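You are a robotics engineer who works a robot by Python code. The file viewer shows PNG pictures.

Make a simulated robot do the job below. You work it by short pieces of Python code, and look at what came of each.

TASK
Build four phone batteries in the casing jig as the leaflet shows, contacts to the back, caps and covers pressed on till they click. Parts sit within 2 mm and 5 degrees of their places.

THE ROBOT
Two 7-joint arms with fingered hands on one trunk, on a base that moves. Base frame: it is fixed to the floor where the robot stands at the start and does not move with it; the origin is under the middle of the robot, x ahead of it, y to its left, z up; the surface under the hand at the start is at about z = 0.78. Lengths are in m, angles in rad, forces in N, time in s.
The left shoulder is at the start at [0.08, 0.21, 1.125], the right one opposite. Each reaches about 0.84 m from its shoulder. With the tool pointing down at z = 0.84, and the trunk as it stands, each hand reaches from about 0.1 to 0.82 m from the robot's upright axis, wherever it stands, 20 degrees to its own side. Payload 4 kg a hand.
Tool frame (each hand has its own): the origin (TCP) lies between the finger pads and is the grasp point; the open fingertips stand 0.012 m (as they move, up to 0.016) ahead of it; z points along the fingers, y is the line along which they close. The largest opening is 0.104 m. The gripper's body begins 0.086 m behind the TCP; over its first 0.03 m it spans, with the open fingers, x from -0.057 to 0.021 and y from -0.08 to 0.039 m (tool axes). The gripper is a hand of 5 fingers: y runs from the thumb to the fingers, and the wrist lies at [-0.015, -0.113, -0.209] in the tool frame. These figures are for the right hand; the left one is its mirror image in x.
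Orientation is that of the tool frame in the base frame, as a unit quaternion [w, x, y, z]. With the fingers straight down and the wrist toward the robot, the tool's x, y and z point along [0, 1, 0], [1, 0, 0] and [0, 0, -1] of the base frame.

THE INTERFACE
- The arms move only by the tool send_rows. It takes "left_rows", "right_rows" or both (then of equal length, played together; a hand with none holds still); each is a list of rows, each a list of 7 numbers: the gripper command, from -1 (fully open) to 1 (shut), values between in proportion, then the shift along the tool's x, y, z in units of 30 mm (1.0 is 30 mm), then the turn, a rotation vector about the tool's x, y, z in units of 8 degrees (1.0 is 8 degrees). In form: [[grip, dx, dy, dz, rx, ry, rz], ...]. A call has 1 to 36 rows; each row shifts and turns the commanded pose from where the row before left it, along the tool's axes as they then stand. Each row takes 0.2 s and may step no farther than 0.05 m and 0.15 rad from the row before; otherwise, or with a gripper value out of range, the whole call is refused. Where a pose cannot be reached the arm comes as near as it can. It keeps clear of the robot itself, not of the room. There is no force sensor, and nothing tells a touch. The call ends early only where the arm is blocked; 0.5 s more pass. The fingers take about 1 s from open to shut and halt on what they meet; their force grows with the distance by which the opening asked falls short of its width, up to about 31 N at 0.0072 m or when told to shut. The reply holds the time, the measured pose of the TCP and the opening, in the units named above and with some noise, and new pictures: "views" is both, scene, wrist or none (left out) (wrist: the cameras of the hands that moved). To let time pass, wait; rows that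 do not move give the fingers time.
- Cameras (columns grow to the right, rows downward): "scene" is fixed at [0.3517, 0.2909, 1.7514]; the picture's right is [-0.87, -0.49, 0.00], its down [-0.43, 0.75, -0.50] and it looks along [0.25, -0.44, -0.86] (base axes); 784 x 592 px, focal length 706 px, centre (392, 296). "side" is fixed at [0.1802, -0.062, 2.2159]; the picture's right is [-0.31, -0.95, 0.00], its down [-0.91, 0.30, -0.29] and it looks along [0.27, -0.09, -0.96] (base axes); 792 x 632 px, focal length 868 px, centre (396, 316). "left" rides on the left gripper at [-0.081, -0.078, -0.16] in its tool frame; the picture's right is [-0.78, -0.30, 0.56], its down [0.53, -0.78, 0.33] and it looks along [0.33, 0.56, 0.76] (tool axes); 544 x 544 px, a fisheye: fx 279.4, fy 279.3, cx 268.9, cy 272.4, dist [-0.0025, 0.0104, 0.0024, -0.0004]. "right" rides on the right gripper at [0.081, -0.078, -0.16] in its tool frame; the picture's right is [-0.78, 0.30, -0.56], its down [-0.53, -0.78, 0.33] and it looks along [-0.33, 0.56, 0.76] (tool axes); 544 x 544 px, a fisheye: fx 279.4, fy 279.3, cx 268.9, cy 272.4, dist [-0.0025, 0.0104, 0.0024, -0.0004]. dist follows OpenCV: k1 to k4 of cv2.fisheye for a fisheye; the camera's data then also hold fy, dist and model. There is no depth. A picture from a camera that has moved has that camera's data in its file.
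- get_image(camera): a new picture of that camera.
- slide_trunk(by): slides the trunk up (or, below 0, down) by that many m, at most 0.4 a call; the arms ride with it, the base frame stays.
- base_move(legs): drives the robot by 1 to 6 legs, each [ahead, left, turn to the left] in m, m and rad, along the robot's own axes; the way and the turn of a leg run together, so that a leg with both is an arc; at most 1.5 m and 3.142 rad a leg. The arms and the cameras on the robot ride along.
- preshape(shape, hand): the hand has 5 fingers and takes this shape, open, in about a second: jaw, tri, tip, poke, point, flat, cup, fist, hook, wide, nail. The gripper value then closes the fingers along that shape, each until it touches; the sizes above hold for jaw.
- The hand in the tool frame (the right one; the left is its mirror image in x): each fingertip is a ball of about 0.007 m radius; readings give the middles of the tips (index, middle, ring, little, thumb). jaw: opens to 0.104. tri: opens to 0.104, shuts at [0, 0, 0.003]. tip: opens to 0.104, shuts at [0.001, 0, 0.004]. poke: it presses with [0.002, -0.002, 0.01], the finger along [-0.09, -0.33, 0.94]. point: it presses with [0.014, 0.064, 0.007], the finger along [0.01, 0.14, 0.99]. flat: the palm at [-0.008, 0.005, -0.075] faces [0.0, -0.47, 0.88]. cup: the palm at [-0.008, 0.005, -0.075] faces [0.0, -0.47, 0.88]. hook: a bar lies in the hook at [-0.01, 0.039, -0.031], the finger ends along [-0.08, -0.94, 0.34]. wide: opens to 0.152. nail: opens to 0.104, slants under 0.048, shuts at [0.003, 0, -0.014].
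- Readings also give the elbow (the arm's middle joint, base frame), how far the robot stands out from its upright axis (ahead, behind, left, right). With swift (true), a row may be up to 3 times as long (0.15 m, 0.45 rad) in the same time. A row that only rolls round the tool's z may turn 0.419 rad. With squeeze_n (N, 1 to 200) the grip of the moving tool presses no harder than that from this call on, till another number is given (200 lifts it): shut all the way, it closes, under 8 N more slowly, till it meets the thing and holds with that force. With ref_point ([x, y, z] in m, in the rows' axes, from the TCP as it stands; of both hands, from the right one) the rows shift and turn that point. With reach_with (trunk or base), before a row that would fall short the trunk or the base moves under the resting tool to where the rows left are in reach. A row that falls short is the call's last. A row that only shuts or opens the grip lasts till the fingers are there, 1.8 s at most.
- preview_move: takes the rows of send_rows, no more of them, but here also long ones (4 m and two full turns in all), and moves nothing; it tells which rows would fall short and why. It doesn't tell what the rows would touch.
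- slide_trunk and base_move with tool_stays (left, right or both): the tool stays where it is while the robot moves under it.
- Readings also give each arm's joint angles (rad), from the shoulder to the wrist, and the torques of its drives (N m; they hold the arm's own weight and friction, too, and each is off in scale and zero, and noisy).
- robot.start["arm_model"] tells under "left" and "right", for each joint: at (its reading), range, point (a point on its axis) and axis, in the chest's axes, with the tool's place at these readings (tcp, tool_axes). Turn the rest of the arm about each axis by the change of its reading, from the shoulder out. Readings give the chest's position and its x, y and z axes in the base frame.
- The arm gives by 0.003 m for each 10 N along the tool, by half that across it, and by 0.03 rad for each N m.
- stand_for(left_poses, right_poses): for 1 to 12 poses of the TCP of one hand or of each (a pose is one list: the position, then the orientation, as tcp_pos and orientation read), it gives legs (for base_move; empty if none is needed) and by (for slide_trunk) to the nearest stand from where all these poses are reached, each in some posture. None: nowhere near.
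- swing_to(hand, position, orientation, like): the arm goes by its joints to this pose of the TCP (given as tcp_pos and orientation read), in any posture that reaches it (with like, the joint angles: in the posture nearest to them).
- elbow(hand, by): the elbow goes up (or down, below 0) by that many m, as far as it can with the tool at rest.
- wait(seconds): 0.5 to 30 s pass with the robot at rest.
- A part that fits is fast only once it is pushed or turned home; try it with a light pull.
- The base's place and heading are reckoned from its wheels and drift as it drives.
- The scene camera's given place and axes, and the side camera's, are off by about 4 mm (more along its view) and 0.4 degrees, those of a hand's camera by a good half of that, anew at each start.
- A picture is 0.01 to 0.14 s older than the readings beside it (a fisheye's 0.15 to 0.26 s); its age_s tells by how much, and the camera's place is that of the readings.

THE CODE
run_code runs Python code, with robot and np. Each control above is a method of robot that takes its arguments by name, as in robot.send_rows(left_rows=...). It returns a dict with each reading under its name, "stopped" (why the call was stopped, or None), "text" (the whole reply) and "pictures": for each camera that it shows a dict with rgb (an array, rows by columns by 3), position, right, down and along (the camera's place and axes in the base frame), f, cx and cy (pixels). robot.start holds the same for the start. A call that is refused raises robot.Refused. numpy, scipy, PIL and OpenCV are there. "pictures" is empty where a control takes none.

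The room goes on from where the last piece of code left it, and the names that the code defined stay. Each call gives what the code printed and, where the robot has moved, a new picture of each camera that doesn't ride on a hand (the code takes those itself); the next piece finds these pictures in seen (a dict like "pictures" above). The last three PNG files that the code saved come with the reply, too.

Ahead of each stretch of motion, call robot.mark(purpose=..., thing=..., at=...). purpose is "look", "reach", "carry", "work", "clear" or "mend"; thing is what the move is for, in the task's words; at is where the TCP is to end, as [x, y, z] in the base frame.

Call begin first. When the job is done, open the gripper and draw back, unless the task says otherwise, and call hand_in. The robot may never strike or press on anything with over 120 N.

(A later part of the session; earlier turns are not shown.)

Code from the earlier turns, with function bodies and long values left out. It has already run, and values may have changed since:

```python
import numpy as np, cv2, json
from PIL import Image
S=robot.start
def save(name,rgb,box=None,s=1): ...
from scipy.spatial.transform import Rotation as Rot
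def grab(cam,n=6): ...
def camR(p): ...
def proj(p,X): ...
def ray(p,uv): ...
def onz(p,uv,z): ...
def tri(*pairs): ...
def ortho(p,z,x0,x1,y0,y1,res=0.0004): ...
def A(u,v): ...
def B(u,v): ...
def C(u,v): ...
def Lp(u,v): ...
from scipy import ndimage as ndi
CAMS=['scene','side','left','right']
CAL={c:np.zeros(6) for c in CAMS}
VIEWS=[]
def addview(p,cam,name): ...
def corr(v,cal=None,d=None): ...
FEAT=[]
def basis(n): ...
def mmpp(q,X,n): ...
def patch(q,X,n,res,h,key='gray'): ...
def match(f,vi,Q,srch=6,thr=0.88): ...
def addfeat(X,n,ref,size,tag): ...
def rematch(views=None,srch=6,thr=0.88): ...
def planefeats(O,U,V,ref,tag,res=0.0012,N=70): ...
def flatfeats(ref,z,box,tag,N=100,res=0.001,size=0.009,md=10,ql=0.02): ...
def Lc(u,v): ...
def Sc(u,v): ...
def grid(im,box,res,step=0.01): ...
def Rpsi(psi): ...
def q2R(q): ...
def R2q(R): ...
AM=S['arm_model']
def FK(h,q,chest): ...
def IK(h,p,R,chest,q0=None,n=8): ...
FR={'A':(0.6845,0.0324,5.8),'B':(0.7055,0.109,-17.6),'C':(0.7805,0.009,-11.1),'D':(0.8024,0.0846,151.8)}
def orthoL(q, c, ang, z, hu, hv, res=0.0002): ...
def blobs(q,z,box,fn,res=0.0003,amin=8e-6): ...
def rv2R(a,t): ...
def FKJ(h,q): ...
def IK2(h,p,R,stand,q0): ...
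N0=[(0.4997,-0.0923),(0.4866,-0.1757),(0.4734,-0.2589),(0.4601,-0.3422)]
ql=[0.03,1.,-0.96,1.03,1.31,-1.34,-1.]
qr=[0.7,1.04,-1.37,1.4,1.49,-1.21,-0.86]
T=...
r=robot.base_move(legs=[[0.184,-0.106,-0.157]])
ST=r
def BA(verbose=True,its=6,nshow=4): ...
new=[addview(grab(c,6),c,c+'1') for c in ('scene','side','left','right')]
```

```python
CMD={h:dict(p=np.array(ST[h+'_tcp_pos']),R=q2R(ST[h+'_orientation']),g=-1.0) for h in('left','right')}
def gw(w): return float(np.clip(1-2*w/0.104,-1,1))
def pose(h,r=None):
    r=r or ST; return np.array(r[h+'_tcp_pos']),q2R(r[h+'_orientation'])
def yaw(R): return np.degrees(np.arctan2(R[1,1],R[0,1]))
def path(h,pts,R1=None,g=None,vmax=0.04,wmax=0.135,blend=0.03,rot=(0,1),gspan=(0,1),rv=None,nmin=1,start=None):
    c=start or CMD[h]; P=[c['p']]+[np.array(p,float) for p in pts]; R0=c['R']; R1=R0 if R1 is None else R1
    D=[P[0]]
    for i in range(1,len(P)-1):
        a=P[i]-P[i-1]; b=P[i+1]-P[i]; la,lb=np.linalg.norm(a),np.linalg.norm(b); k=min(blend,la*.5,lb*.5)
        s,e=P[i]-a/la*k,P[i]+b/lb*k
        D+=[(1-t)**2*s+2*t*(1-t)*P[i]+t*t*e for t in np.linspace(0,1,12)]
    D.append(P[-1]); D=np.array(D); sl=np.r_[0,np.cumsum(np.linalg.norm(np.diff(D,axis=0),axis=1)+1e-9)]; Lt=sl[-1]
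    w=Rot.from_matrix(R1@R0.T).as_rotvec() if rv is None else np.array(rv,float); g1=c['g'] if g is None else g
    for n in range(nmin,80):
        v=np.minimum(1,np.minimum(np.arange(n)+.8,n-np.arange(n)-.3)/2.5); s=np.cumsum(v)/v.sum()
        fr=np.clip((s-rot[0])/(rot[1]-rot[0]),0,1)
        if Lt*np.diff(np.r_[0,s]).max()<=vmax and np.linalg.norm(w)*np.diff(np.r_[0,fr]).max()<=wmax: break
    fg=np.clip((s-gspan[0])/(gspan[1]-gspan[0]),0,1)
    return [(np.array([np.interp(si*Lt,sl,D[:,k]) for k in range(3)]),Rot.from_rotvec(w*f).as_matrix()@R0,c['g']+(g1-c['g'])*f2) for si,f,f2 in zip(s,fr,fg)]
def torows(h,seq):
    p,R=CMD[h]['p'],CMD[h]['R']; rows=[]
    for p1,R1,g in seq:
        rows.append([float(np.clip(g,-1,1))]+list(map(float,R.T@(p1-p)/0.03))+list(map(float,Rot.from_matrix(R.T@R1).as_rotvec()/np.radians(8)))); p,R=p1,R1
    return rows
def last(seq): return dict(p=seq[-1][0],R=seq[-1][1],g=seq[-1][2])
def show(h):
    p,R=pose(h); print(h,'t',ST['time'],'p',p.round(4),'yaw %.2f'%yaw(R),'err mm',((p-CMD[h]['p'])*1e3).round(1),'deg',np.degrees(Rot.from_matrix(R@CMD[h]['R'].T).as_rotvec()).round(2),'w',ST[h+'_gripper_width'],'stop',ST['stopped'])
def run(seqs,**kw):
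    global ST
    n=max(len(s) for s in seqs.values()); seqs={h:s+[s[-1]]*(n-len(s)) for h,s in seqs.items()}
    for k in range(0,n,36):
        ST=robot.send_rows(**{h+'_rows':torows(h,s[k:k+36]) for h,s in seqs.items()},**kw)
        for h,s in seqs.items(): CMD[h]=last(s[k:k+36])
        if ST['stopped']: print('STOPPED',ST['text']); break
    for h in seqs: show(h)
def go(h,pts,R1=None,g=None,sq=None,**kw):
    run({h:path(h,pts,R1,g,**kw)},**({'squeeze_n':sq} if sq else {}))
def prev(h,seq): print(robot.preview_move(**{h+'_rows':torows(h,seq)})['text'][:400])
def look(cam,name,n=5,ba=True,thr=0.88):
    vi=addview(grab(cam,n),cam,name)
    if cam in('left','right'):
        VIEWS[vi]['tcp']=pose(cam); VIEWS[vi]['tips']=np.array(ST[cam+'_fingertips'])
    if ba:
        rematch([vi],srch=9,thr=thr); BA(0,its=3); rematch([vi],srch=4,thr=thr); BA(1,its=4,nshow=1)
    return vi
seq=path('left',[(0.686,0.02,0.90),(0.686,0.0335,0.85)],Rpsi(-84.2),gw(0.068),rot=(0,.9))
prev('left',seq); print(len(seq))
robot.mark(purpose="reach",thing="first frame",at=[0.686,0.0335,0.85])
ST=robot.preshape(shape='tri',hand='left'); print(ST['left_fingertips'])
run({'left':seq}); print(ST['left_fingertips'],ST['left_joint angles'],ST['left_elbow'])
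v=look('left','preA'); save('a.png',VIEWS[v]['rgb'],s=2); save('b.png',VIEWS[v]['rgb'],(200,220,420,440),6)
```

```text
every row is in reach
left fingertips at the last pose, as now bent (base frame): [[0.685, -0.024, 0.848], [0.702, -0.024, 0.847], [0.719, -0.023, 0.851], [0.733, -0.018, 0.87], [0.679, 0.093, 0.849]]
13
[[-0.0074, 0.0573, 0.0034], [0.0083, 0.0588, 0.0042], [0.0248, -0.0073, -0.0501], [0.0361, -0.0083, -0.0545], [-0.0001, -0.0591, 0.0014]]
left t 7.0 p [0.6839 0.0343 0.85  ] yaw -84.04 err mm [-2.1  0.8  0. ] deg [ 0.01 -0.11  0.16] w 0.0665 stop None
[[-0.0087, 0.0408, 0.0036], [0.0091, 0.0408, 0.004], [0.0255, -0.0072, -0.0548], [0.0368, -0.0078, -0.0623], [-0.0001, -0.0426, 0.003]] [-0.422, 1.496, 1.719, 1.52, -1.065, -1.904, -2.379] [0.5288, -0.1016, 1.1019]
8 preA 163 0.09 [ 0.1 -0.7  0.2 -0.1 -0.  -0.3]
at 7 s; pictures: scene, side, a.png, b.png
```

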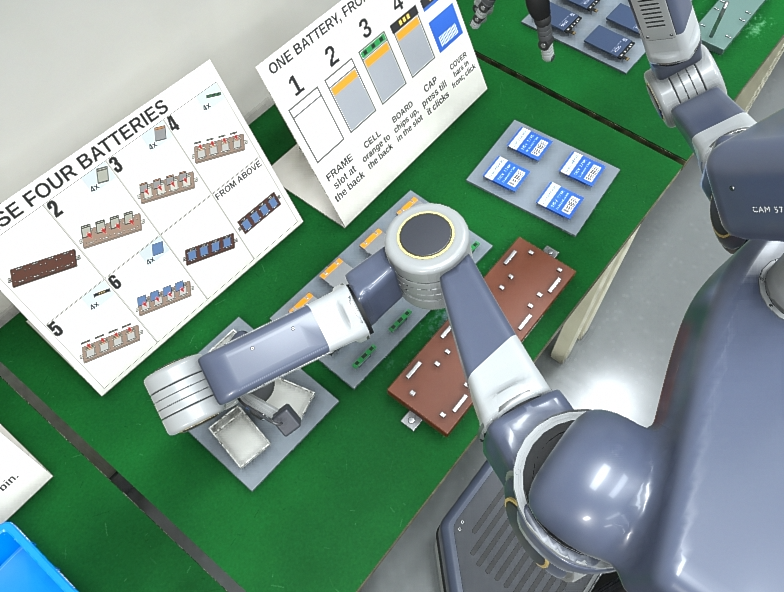

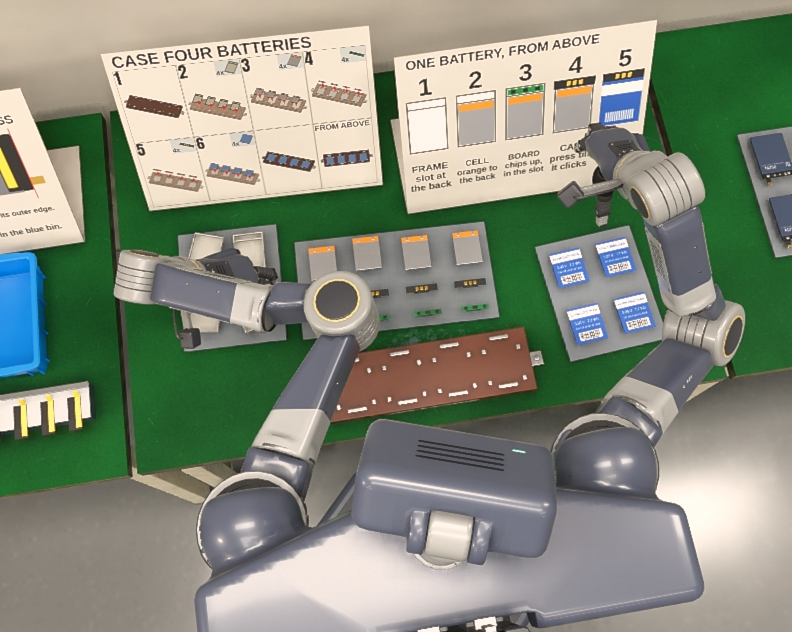

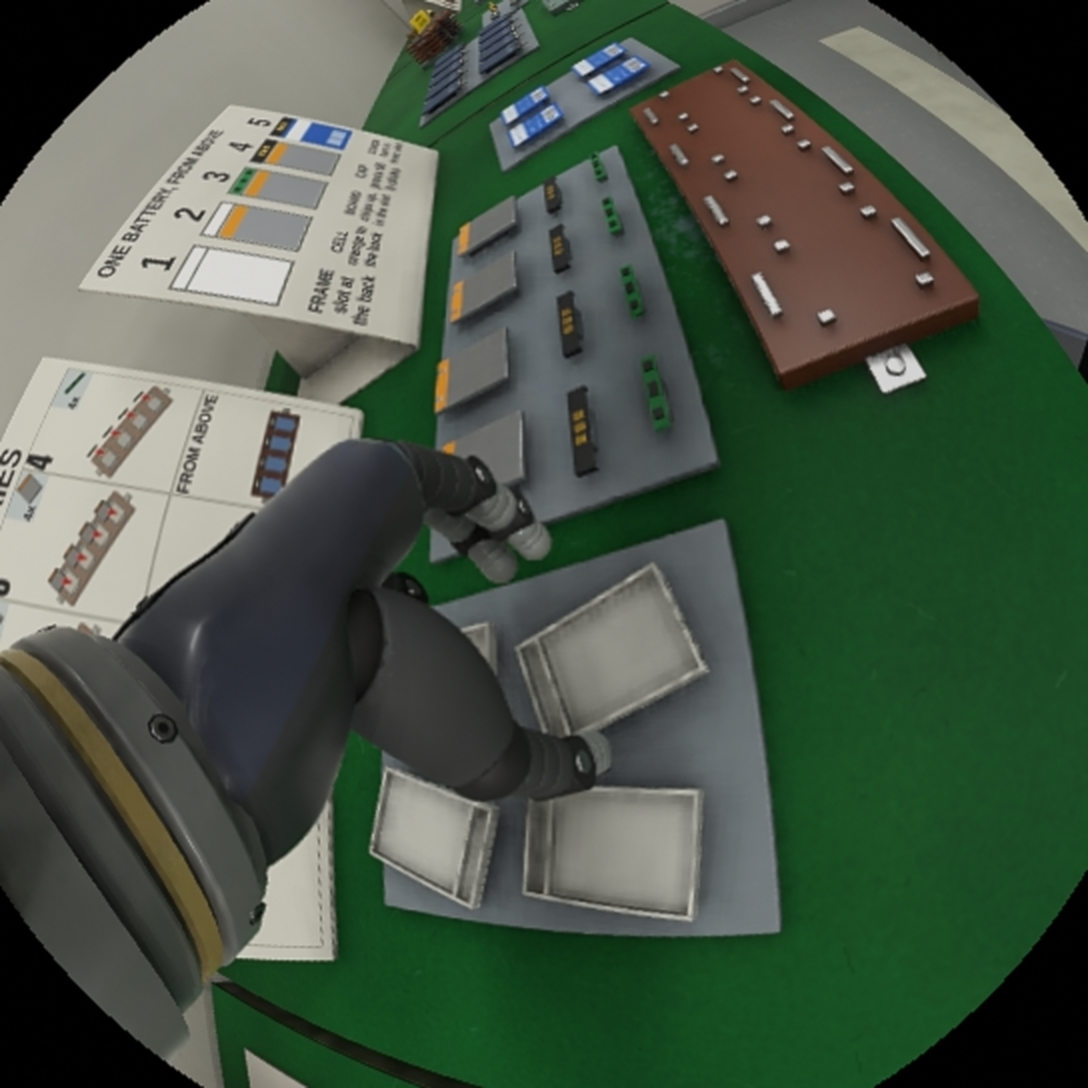

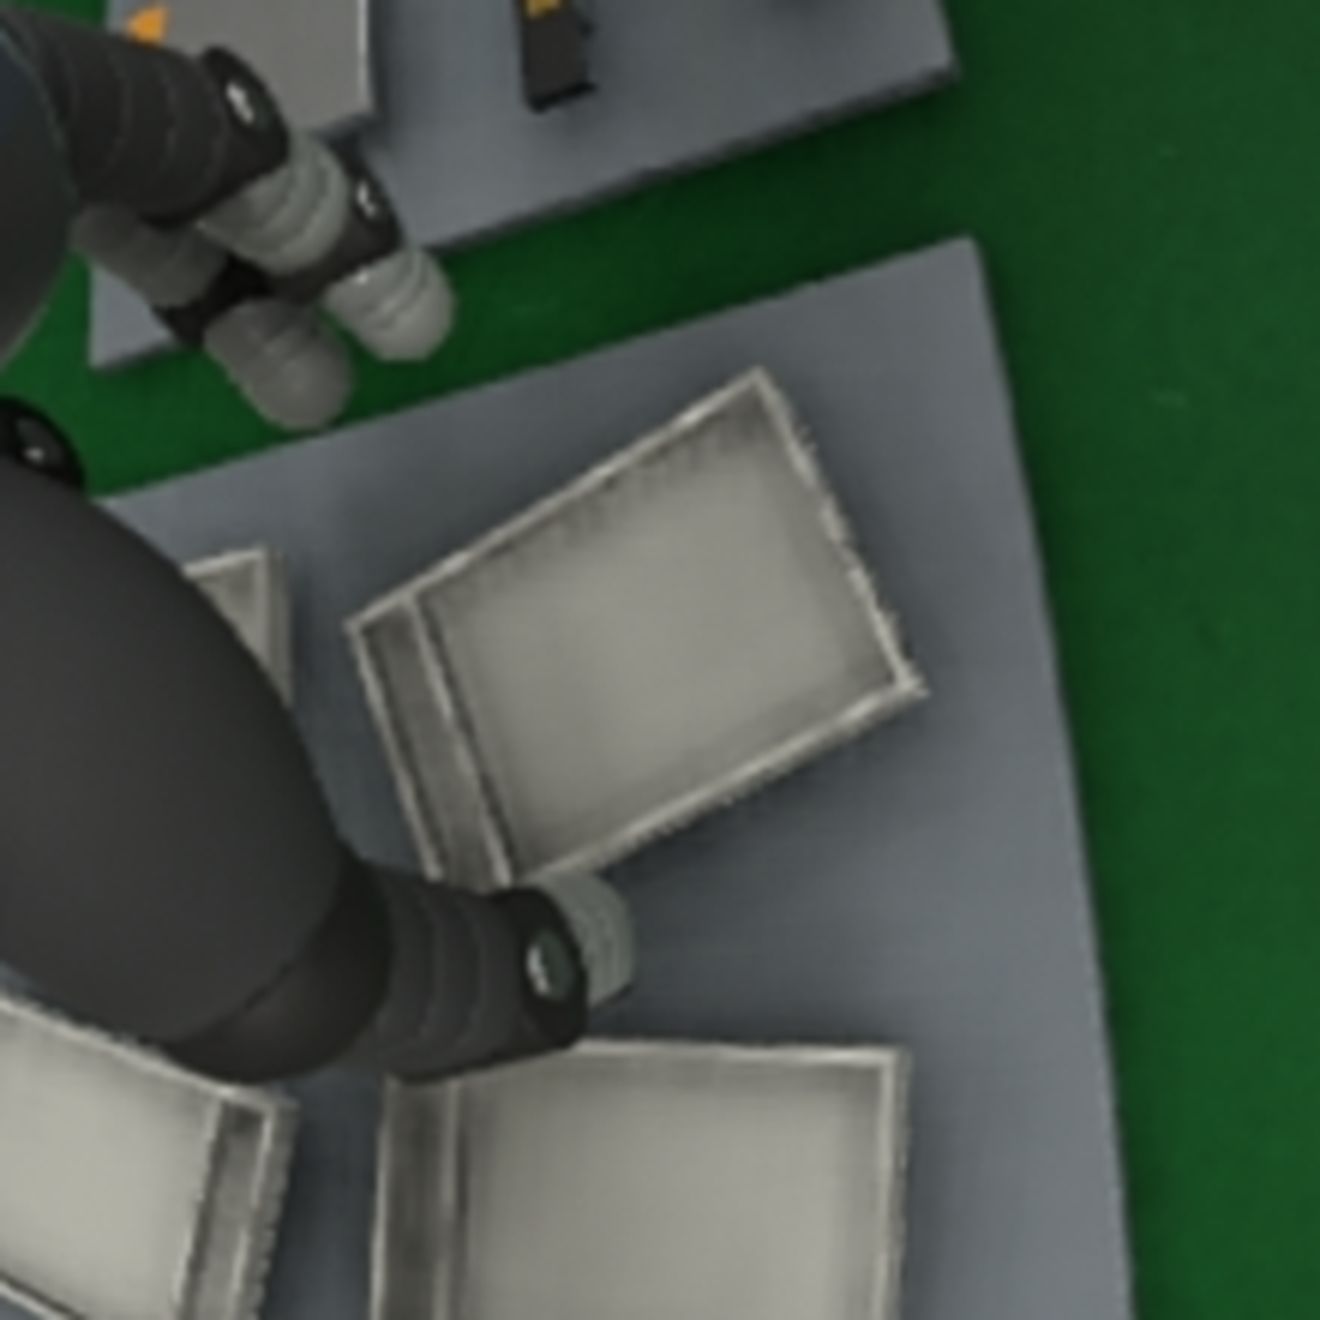

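```python
BA(2,nshow=1)
for n in (0,3):
    seq=path('left',[(0.686,0.0335,0.80),(0.686,0.0335,0.85),(*N0[n],0.85),(*N0[n],0.81)],Rpsi(-99))
    print(len(seq)); print(robot.preview_move(left_rows=torows('left',seq))['text'])
Q=[corr(v) for v in VIEWS]
def Z(u,v,x0=200,y0=220,s=6): return np.array([x0+(u+.5)/s-.5,y0+(v+.5)/s-.5])
ims=[orthoL(Q[i],(0.686,0.0335),5.8,0.802,0.055,0.04,0.00016) for i in (8,4,5,6,2,3)]
save('a.png',np.vstack([np.hstack(ims[:3]),np.hstack(ims[3:])]))
for t in ('jig','parts','cov'):
    print(t,np.sort([round(f['X'][2],4) for f in FEAT if f['tag']==t and len(f['obs'])>=4]))
```

```text
scene [ 8.8 -1.8  3.  -1.5  2.6  0.8] +- [1.2 1.5 1.6 1.4 1.3 2. ]
side [ 6.4  0.1  3.4  3.4 -1.   1.6] +- [1.4 1.3 1.7 1.9 1.9 2.8]
left [-0.8  1.1  1.3  1.8  1.3  0.8] +- [1.5 1.4 1.7 1.  0.8 1.1]
right [-0.2 -0.7 -0.1  3.3  0.2 -0.8] +- [1.8 1.7 1.8 1.2 1.2 1.2]
8 preA 163 0.09 [ 0.1 -0.7  0.2 -0.1 -0.  -0.3]
11
every row is in reach
left fingertips at the last pose, as now bent (base frame): [[0.484, -0.131, 0.807], [0.501, -0.134, 0.807], [0.524, -0.089, 0.866], [0.537, -0.09, 0.873], [0.505, -0.051, 0.808]]
16
left hand would fall short: row 11, 12, 13, 14 (row 11: the arm would meet the other arm; short by 0.003 m and 0.0 rad; another posture of the arm reaches the last pose; with reach_with the robot looks for a place from which the rows are in reach)
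left fingertips at the last pose, as now bent (base frame): [[0.445, -0.382, 0.807], [0.462, -0.384, 0.807], [0.485, -0.339, 0.866], [0.497, -0.34, 0.873], [0.466, -0.301, 0.808]]
jig [0.7814 0.7834 0.784  0.784  0.7848 0.7867 0.789  0.7905 0.7916 0.7931
 0.7951 0.796  0.7968 0.8003 0.8006 0.8008 0.8008 0.8008 0.8008 0.8009
 0.8009 0.801  0.801  0.801  0.8011 0.8011 0.8011 0.8011 0.8011 0.8011
 0.8011 0.8011 0.8011 0.8011 0.8011 0.8012 0.8013 0.8013 0.8013 0.8014
 0.8014 0.8014 0.8016 0.8017 0.8019]
parts [0.7808 0.7856 0.7857 0.7868 0.7873 0.7911 0.792  0.792  0.7923 0.7945
 0.7954 0.7954 0.7955 0.7957 0.7957 0.7958 0.7958 0.7959 0.796  0.796
 0.796  0.7961 0.7961 0.7962 0.7963 0.7963 0.797  0.797  0.7971 0.7973
 0.7975 0.7975 0.7977 0.7977 0.7979 0.7979 0.7982 0.7985 0.7986 0.7989
 0.799  0.799  0.7992 0.7999 0.7999 0.8    0.8    0.8001 0.8001 0.8003
 0.8004 0.8006]
cov [0.7863 0.7951 0.7952 0.7954 0.7956 0.7956 0.7956 0.7956 0.7956 0.7957
 0.7957 0.7958 0.7958 0.7958 0.7958 0.796  0.796  0.796  0.7961 0.7961
 0.7962 0.7962 0.7962 0.7962 0.7962 0.7963 0.7963 0.7964 0.7964 0.7965]
at 7 s; pictures: scene, side, a.png
```

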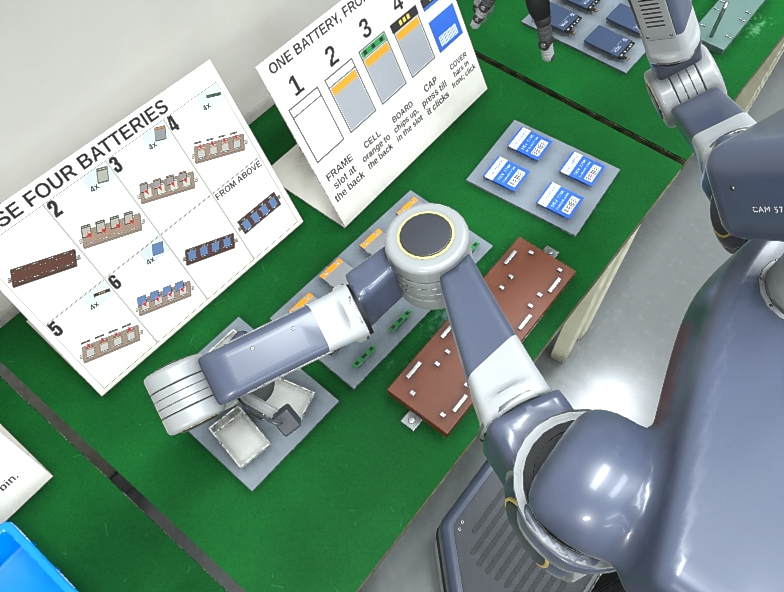

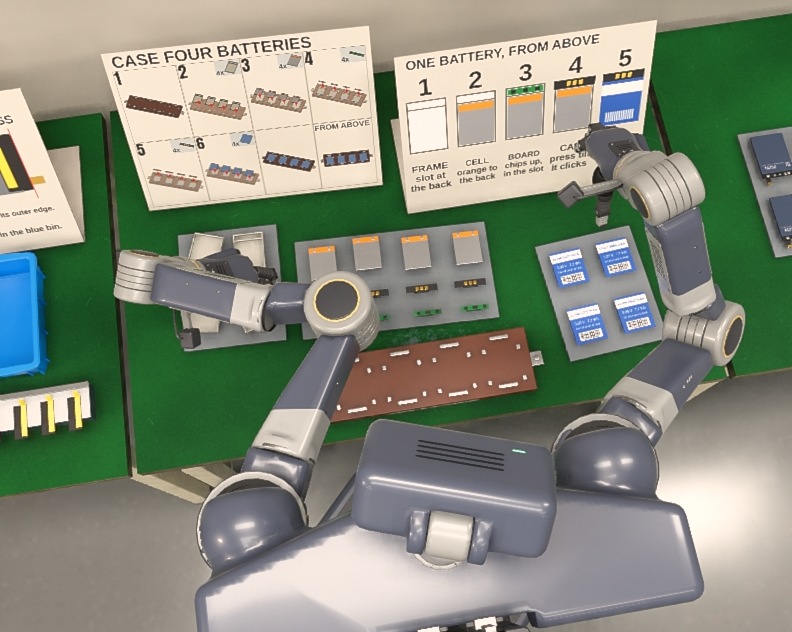

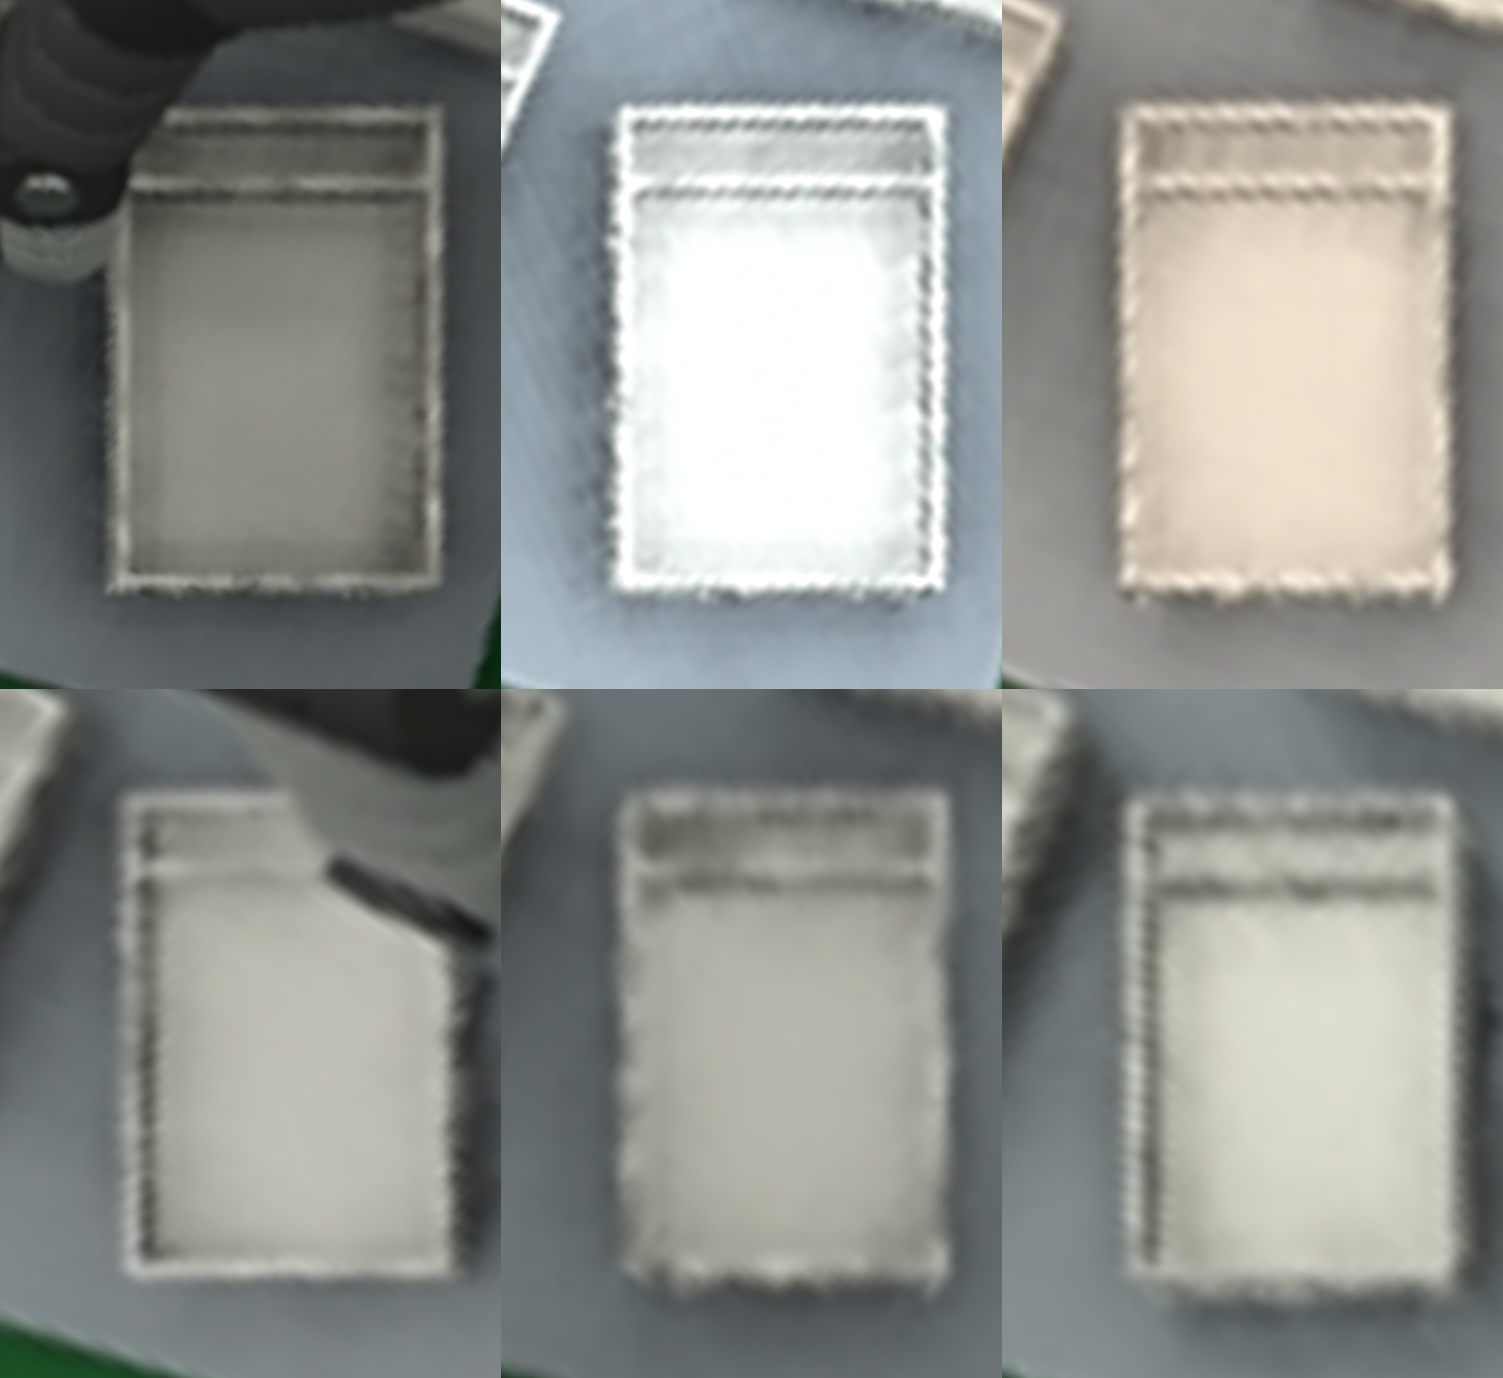

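```python
import matplotlib; matplotlib.use('Agg'); import matplotlib.pyplot as plt
def UV(ang):
    a=np.radians(ang); return np.array([np.cos(a),np.sin(a),0]),np.array([-np.sin(a),np.cos(a),0])
def prof(q,c,ang,z,side,pos,span,w=0.006,ch=None,step=0.00005):
    # side 'u': line u=pos, averaged over v in span; side 'v' likewise
    U,V=UV(ang); N,T=(U,V) if side=='u' else (V,U)
    s=np.arange(pos-w,pos+w,step); t=np.arange(span[0],span[1],0.0002)
    P=np.array([c[0],c[1],z])+s[:,None,None]*N+t[None,:,None]*T; uv=proj(q,P).astype(np.float32)
    im=q['gray'] if ch is None else ch(q['rgb'].astype(np.float32))
    return s,cv2.remap(im,uv[...,0],uv[...,1],cv2.INTER_CUBIC).mean(1)
def plotprofs(items,vs,c,ang,z,name='a.png',w=0.007,ch=None):
    fig,ax=plt.subplots(2,(len(items)+1)//2,figsize=(16,10)); ax=ax.ravel()
    for a,(side,pos,span) in zip(ax,items):
        for i in vs:
            q=corr(i); s,p=prof(q,c,ang,z,side,pos,span,w,ch); U,V=UV(ang); N=U if side=='u' else V
            d=np.array([c[0],c[1],z])+pos*N-q['position']; a.plot(s*1e3,p,label='%d k=%.2f'%(i,(d@N)/-d[2]))
        a.grid(); a.legend(fontsize=8); a.set_title(f'{side} {pos}')
    plt.tight_layout(); plt.savefig(name,dpi=90); plt.close()
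cA=(0.6855,0.0290)
plotprofs([('u',0.038,(-.02,.012)),('u',0.026,(-.02,.012)),('u',-0.038,(-.02,.02)),('v',0.025,(-.03,.005)),('v',-0.025,(-.03,.015))],[8,4,5,6,2,3],cA,5.8,0.802)
ims=[orthoL(Q[8],(0.706,0.105),-17.6,0.802,0.055,0.045,0.00014),orthoL(Q[8],(0.803,0.082),-28.2,0.802,0.055,0.045,0.00014)]
save('b.png',np.hstack(ims))
save('c.png',VIEWS[8]['rgb'],(260,20,500,260),6)
```

```text
Traceback (most recent call last):
  File "code14", line 2, in <module>
    import matplotlib; matplotlib.use('Agg'); import matplotlib.pyplot as plt
    ^^^^^^^^^^^^^^^^^
ModuleNotFoundError: No module named 'matplotlib'
at 7 s; pictures: none, as the robot has not moved
```

```python
def UV(ang):
    a=np.radians(ang); return np.array([np.cos(a),np.sin(a),0]),np.array([-np.sin(a),np.cos(a),0])
def prof(q,c,ang,z,side,pos,span,w=0.006,ch=None,step=0.00005):
    U,V=UV(ang); N,T=(U,V) if side=='u' else (V,U)
    s=np.arange(pos-w,pos+w,step); t=np.arange(span[0],span[1],0.0002)
    P=np.array([c[0],c[1],z])+s[:,None,None]*N+t[None,:,None]*T; uv=proj(q,P).astype(np.float32)
    im=q['gray'] if ch is None else ch(q['rgb'].astype(np.float32))
    return s,cv2.remap(im,uv[...,0],uv[...,1],cv2.INTER_CUBIC).mean(1)
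COL=[(220,0,0),(0,150,0),(0,0,230),(200,120,0),(160,0,200),(0,160,170),(0,0,0),(130,130,130)]
def plotprofs(items,vs,c,ang,z,name='a.png',w=0.007,ch=None):
    tiles=[]
    for side,pos,span in items:
        W,H=500,420; im=np.full((H,W,3),255,np.uint8); fx=lambda s:((s-pos+w)/(2*w)*W)
        for m in range(int(np.ceil((pos-w)*1e3)),int((pos+w)*1e3)+1):
            x=int(fx(m*1e-3)); cv2.line(im,(x,0),(x,H-14),(215,215,215),1); cv2.putText(im,str(m),(x-10,H-2),0,.35,(0,0,0))
        for j,i in enumerate(vs):
            q=corr(i); s,p=prof(q,c,ang,z,side,pos,span,w,ch); U,V=UV(ang); N=U if side=='u' else V
            d=np.array([c[0],c[1],z])+pos*N-q['position']
            p=(p-p.min())/(np.ptp(p)+1e-6)
            cv2.polylines(im,[np.c_[fx(s),H-20-p*(H-40)].astype(np.int32)],False,COL[j%8],1,cv2.LINE_AA)
            cv2.putText(im,'%s %d k=%.2f'%(side,i,(d@N)/-d[2]),(4,14+14*j),0,.42,COL[j%8])
        cv2.rectangle(im,(0,0),(W-1,H-1),(0,0,0)); tiles.append(im)
    while len(tiles)%3: tiles.append(np.full_like(tiles[0],255))
    save(name,np.vstack([np.hstack(tiles[i:i+3]) for i in range(0,len(tiles),3)]))
cA=(0.6855,0.0290)
plotprofs([('u',0.038,(-.02,.012)),('u',0.026,(-.02,.012)),('u',-0.038,(-.02,.02)),('v',0.025,(-.03,.005)),('v',-0.025,(-.03,.015))],[8,4,5,6,2,3],cA,5.8,0.802)
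ims=[orthoL(Q[8],(0.706,0.105),-17.6,0.802,0.055,0.045,0.00014),orthoL(Q[8],(0.803,0.082),-28.2,0.802,0.055,0.045,0.00014)]
save('b.png',np.hstack(ims))
save('c.png',VIEWS[8]['rgb'],(260,20,500,260),6)
```

```text
at 7 s; pictures: a.png, b.png, c.png
```

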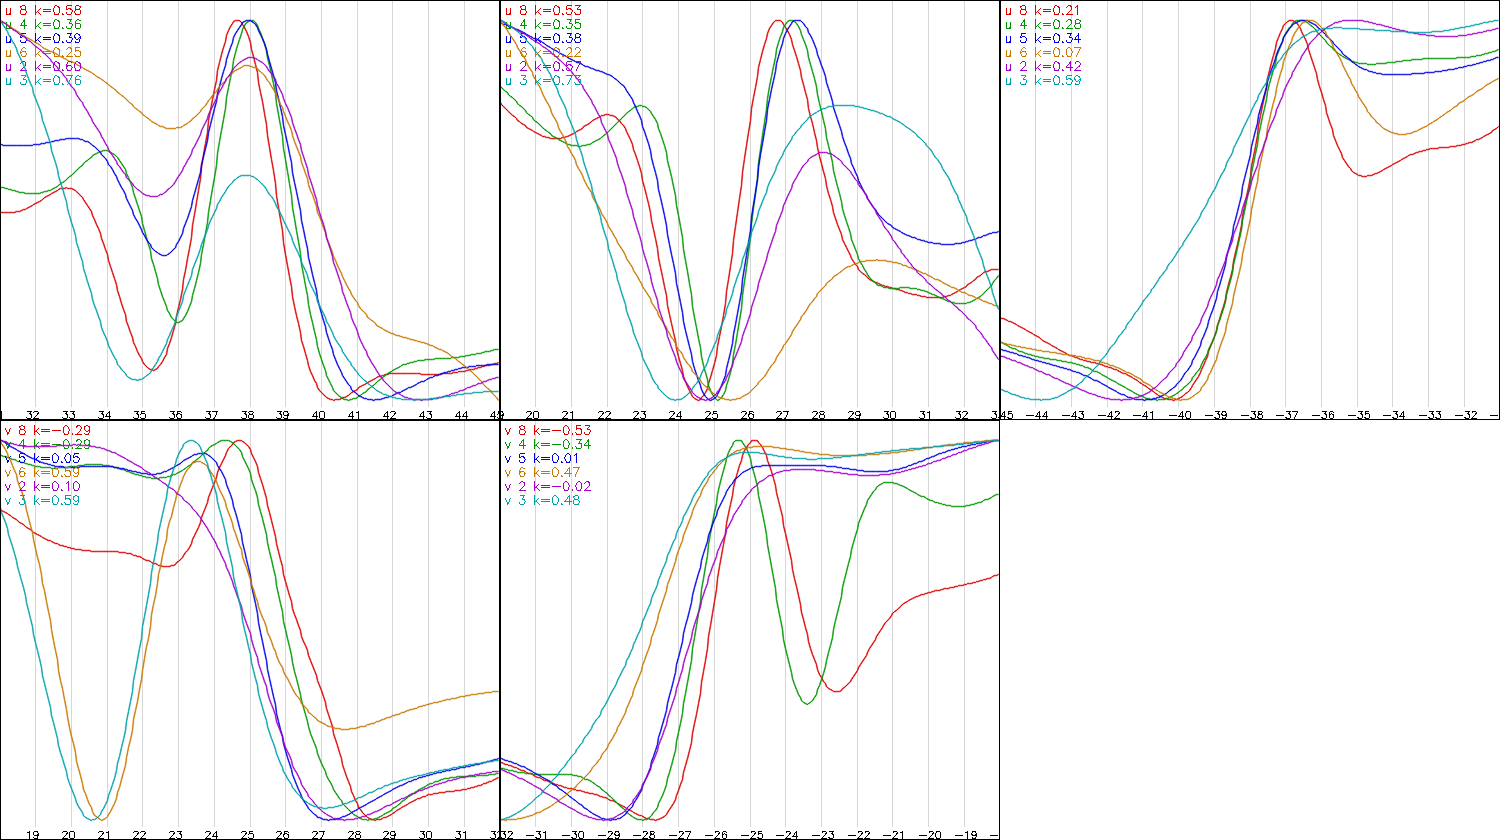

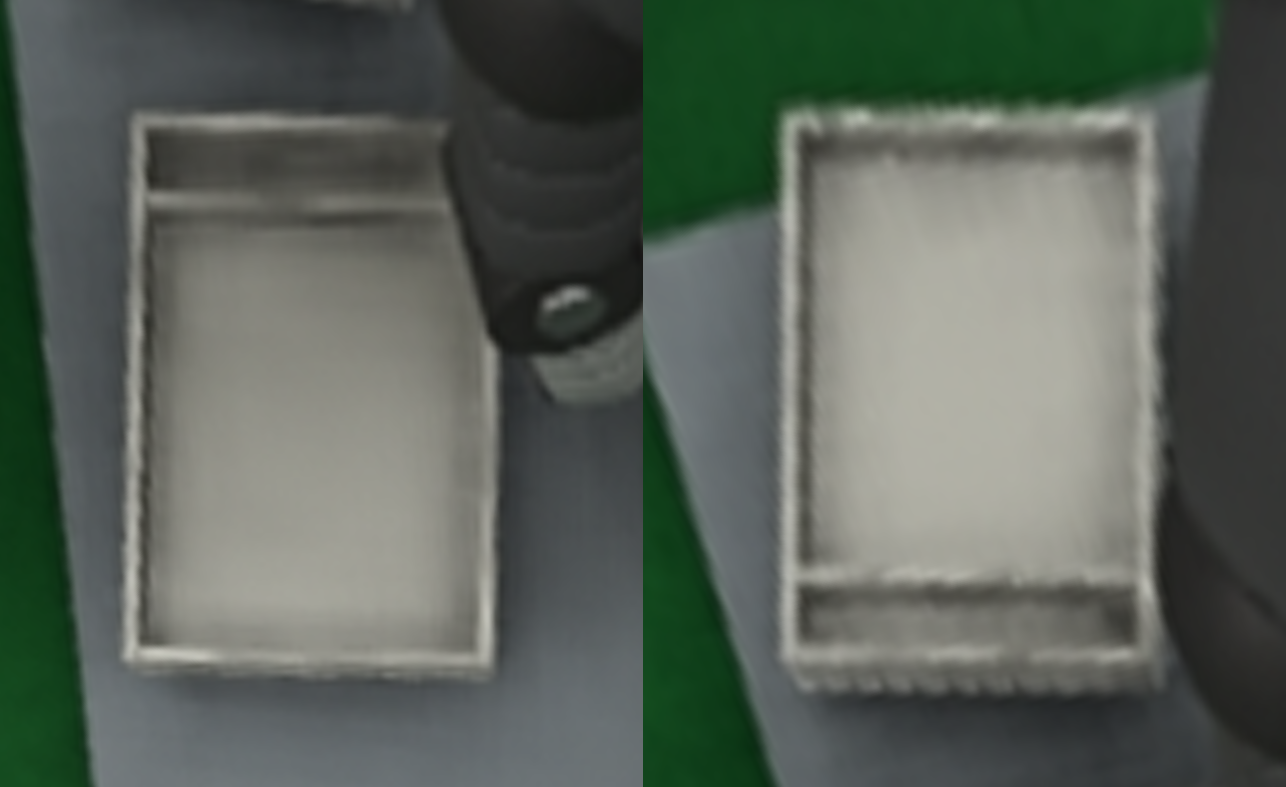

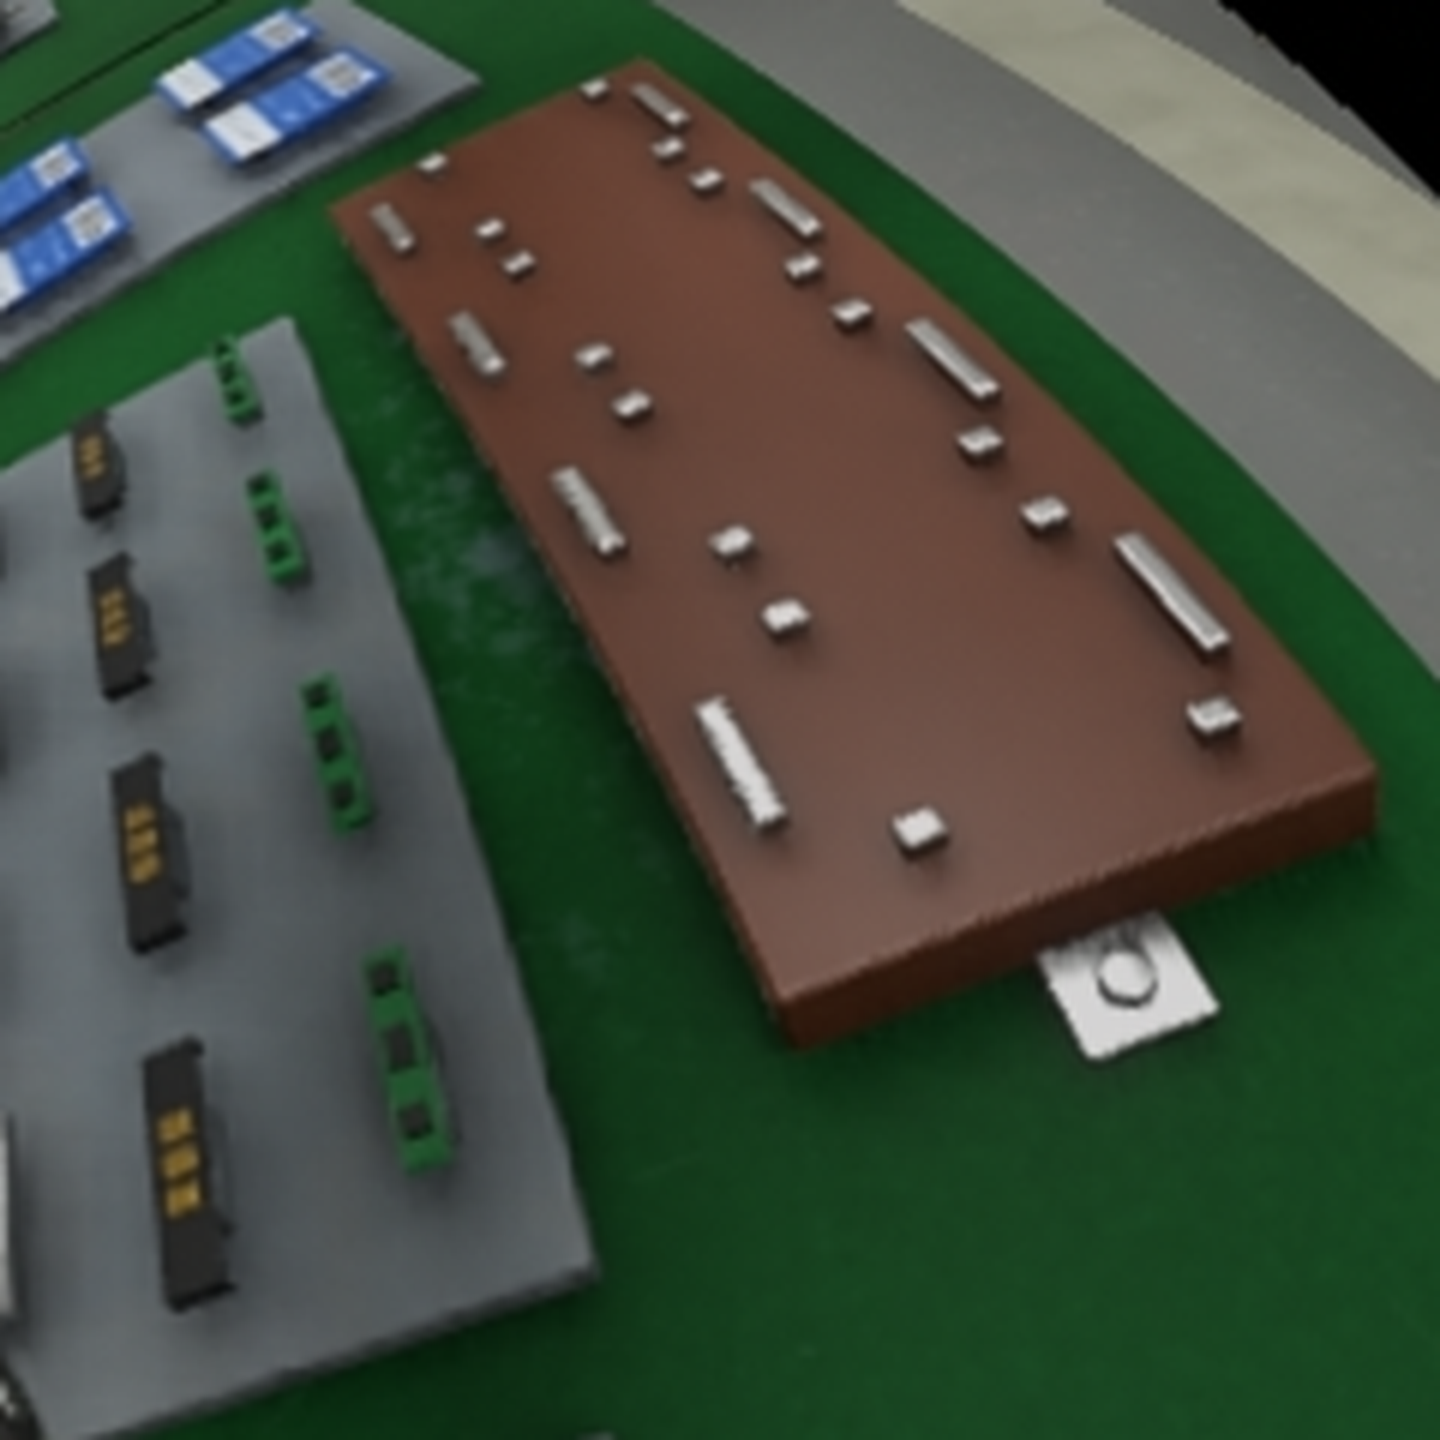

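```python
def ridge(q,c,ang,z,side,pos,span,w=0.002,ch=None,mode='peak'):
    s,p=prof(q,c,ang,z,side,pos,span,w,ch); p=ndi.gaussian_filter1d(p.astype(float),3,mode='nearest')
    if mode=='peak':
        d=p-ndi.gaussian_filter1d(p,25,mode='nearest')*0.7
    else: d=np.gradient(p)*(1 if mode=='up' else -1)
    i=d.argmax(); return s[i],(0<i<len(s)-1),d[i]
def fitrect(q,c,ang,z,hu,hv,segs,w=0.003,mode='peak',ch=None,its=3,free=False,verbose=True):
    # segs: list of (side,sign,(t0,t1)); returns centre and heading
    c=np.array(c[:2],float); du=dv=0
    for it in range(its):
        Am=[];b=[]
        for side,sg,span in segs:
            pos=sg*(hu if side=='u' else hv); md=mode if mode=='peak' else ('down' if sg>0 else 'up')
            s,ok,_=ridge(q,c,ang,z,side,pos,span,w if it==0 else min(w,0.0018),ch,md); t=np.mean(span)
            if not ok: continue
            Am.append(([1,0,-t,sg,0] if side=='u' else [0,1,t,0,sg])); b.append(s-pos)
        Am=np.array(Am);b=np.array(b)
        if not free: Am=Am[:,:3]
        ww=np.ones(len(b))
        for k in range(6):
            x=np.linalg.lstsq(Am*ww[:,None],b*ww,rcond=None)[0]; e=b-Am@x; ww=1/np.sqrt(1+(e/0.0003)**2)
        U,V=UV(ang); c=c+x[0]*U[:2]+x[1]*V[:2]; ang+=np.degrees(x[2])
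        if free: hu+=x[3]; hv+=x[4]
    if verbose: print('fit',c.round(4),round(ang,2),'h',round(hu*1e3,2),round(hv*1e3,2),'res',(e*1e3).round(1))
    return c,ang
def segs(us,vs,n=3):
    o=[]
    for sg,(a,b) in us:
        e=np.linspace(a,b,n+1); o+=[('u',sg,(e[i],e[i+1])) for i in range(n)]
    for sg,(a,b) in vs:
        e=np.linspace(a,b,n+1); o+=[('v',sg,(e[i],e[i+1])) for i in range(n)]
    return o
FS=segs([(1,(-.021,.021)),(-1,(-.021,.021))],[(1,(-.033,.022)),(-1,(-.033,.022))])
ZF=0.8007
FRM={}
for k,c0,a0,vs in [('A',(0.6865,0.0285),5.8,(8,4,5)),('B',(0.7065,0.1085),-18.6,(8,4,5)),('C',(0.782,0.0055),-11.1,(4,5)),('D',(0.8035,0.0835),151.8,(8,4,5))]:
    for i in vs:
        print(k,i,end=' '); r_=fitrect(corr(i),c0,a0,ZF,0.0375,0.025,FS,free=True)
        FRM.setdefault(k,r_)
def overlay(vi,box,s,polys=(),tips=True,name='a.png'):
    q=corr(vi); im=np.array(Image.fromarray(q['rgb']).crop(box).resize(((box[2]-box[0])*s,(box[3]-box[1])*s),Image.LANCZOS))
    f=lambda X:(((proj(q,X)-box[:2])+.5)*s-.5)
    polys=list(polys)
    if tips and 'tcp' in q:
        p,R=q['tcp']
        for t in q['tips'][[0,1,4]]:
            X=p+R@t; d=X-q['position']; a,b=basis(d); th=np.linspace(0,2*np.pi,40)[:,None]
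            polys.append(X+0.007*(np.cos(th)*a+np.sin(th)*b))
    for P in polys: cv2.polylines(im,[(f(np.array(P))*16).astype(np.int32)],True,(255,0,0),1,cv2.LINE_AA,4)
    save(name,im)
def rect(c,ang,z,hu,hv):
    U,V=UV(ang); C=[(1,1),(1,-1),(-1,-1),(-1,1),(1,1)]; o=[]
    for a,b in zip(C[:-1],C[1:]):
        for t in np.linspace(0,1,8,endpoint=False): o.append(np.array([c[0],c[1],z])+(a[0]+(b[0]-a[0])*t)*hu*U+(a[1]+(b[1]-a[1])*t)*hv*V)
    return np.array(o)
overlay(8,(220,240,370,410),8,[rect(*FRM['A'],ZF,.0383,.0258)])
```

```text
A 8 fit [0.6864 0.0285] 5.77 h 37.51 25.0 res [ 0. -0. -0.  0.  0. -0.  0. -0. -0.  0.  0. -0.]
A 4 fit [0.6866 0.0283] 5.82 h 37.47 24.99 res [ 0.   0.  -0.   0.  -0.1  0.   0.1 -0.1  0.  -0.  -0.   0. ]
A 5 fit [0.6866 0.0286] 6.04 h 37.38 24.61 res [-0.   0.   0.   0.  -0.   0.   0.1 -0.1  0.  -0.1  0.1  0. ]
B 8 fit [0.7075 0.1061] -18.51 h 37.61 25.03 res [-0.1  0.1  0.   0.1 -0.  -0.  -0.   0.   0.   0.  -0.1  1.6]
B 4 fit [0.7076 0.1058] -18.56 h 37.5 25.1 res [ 0. -0. -0. -0.  0. -0.  0.  0. -0.  0.  0. -0.]
B 5 fit [0.7073 0.1063] -18.54 h 37.41 24.84 res [ 0.  -0.   0.   0.1  0.  -0.1  0.   0.  -0.1 -0.1  0.1 -0. ]
C 4 fit [0.7827 0.0054] -11.23 h 37.44 25.05 res [ 0.   0.  -0.  -0.1  0.1 -0.   0.  -0.  -0.   0.  -0.  -0. ]
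C 5 fit [0.7828 0.0058] -11.69 h 37.33 24.69 res [ 0.1  0.  -0.1  0.1  0.  -0.1  0.1 -0.1 -0.   0.   0.2 -0.2]
D 8 fit [0.8049 0.0811] 151.68 h 37.59 25.03 res [ 0.  -0.2  0.1  0.1  0.  -0.1 -0.  -0.   0.  -0.  -0.   0. ]
D 4 fit [0.8048 0.081 ] 151.54 h 37.49 25.07 res [ 0.  -0.1  0.1 -0.   0.  -0.  -0.1  0.   0.1  0.   0.  -0.1]
D 5 fit [0.8049 0.0813] 151.72 h 37.44 24.79 res [ 0.  -0.  -0.  -0.  -0.   0.  -0.  -0.   0.1  0.  -0.1  0. ]
at 7 s; pictures: a.png
```

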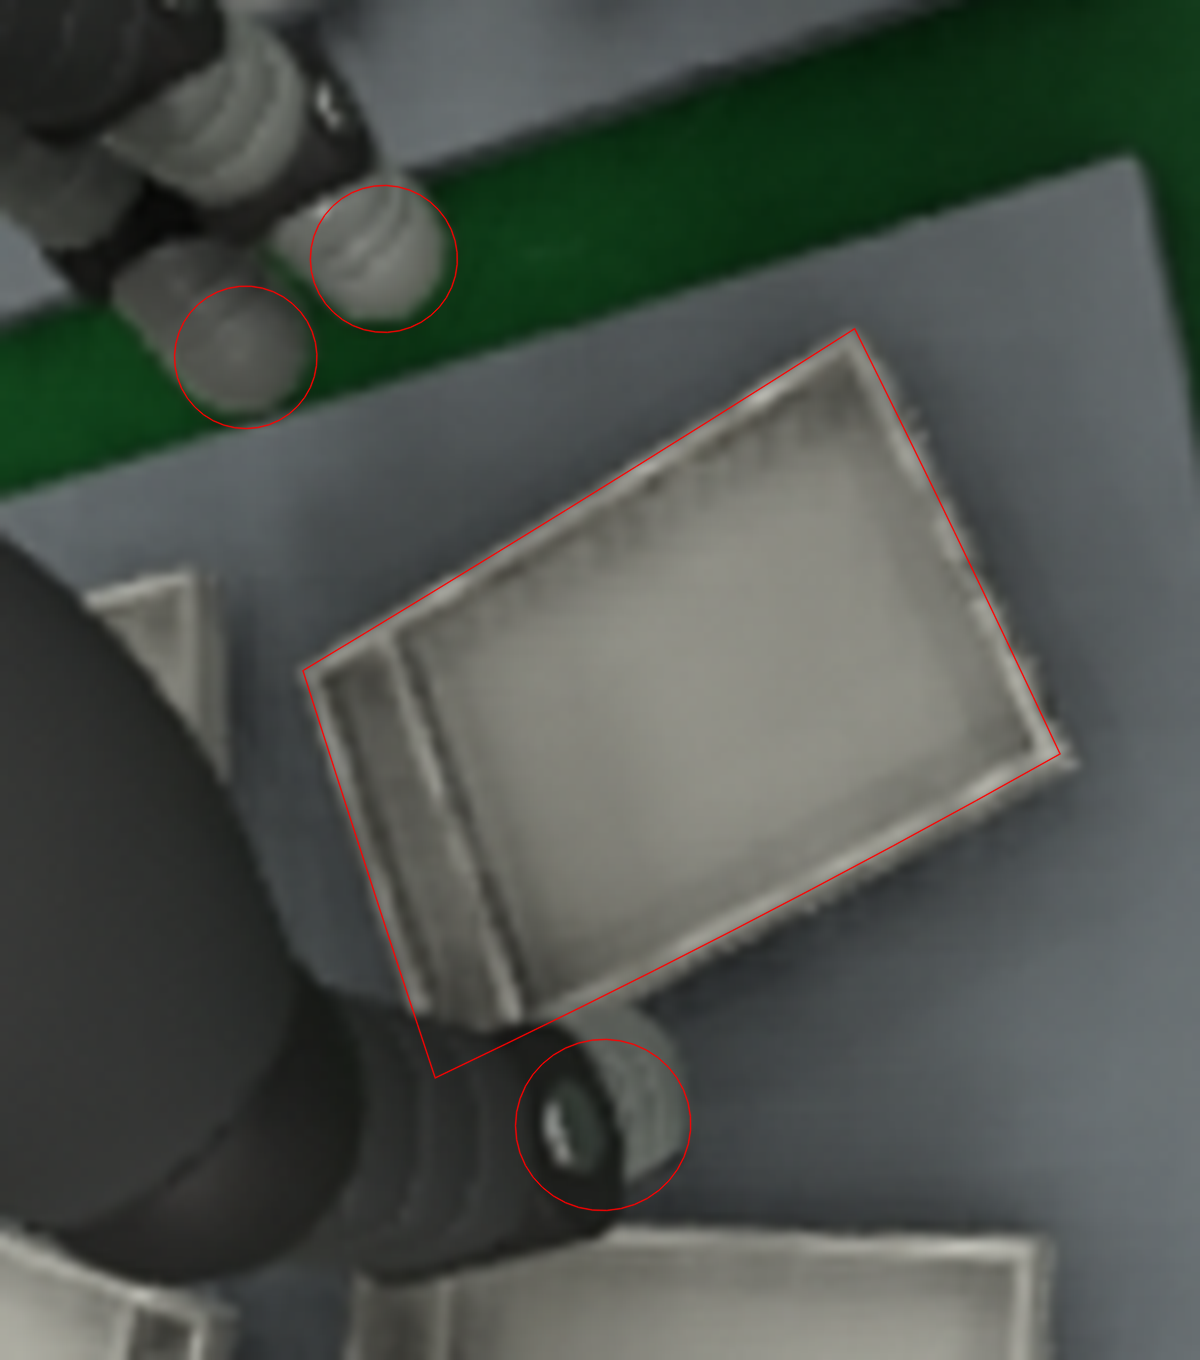

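```python
g=robot.get_image(camera='left'); print(g['text'],g['taken'])
pv=robot.preview_move(left_rows=[[CMD['left']['g'],0,0,0,0,0,0]]); print({k:v for k,v in pv.items() if k!='pictures'})
def mount(p,R,q): return R.T@(q['position']-p), camR(q)@R
for h,r_,q in [('left',S,VIEWS[2]),('left',r,VIEWS[6]),('left',ST,VIEWS[8]),('right',S,VIEWS[3]),('right',r,VIEWS[7])]:
    t,M=mount(*pose(h,r_),q); print(h,t.round(4),M.round(4).ravel())
for i in range(3): print(robot.get_image(camera='left')['pictures']['left']['position'])
```

```text
taken 
{'stopped': None, 'text': 'every row is in reach\nleft fingertips at the last pose, as now bent (base frame): [[0.681, -0.008, 0.847], [0.698, -0.006, 0.847], [0.709, 0.043, 0.906], [0.721, 0.046, 0.913], [0.681, 0.076, 0.848]]', 'every row is in reach': '', 'left fingertips at the last pose, as now bent (base frame)': [[0.681, -0.008, 0.847], [0.698, -0.006, 0.847], [0.709, 0.043, 0.906], [0.721, 0.046, 0.913], [0.681, 0.076, 0.848]]}
left [-0.0825 -0.0775 -0.1604] [-0.7756 -0.2964  0.5573  0.5353 -0.7768  0.3318  0.3346  0.5557  0.7611]
left [-0.0825 -0.0767 -0.1602] [-0.777  -0.2945  0.5563  0.5326 -0.7787  0.3316  0.3355  0.5539  0.762 ]
left [-0.0798 -0.0771 -0.1593] [-0.7769 -0.2944  0.5566  0.5341 -0.7762  0.335   0.3335  0.5575  0.7602]
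right [ 0.0816 -0.076  -0.1603] [-0.7758  0.2951 -0.5577 -0.5347 -0.7769  0.3326 -0.3351  0.5562  0.7605]
right [ 0.0806 -0.0782 -0.1591] [-0.7755  0.2981 -0.5566 -0.5356 -0.7773  0.33   -0.3343  0.554   0.7625]
[0.5962 0.1027 1.0091]
[0.5962 0.1027 1.0091]
[0.5962 0.1027 1.0091]
at 7 s; pictures: scene, side
```

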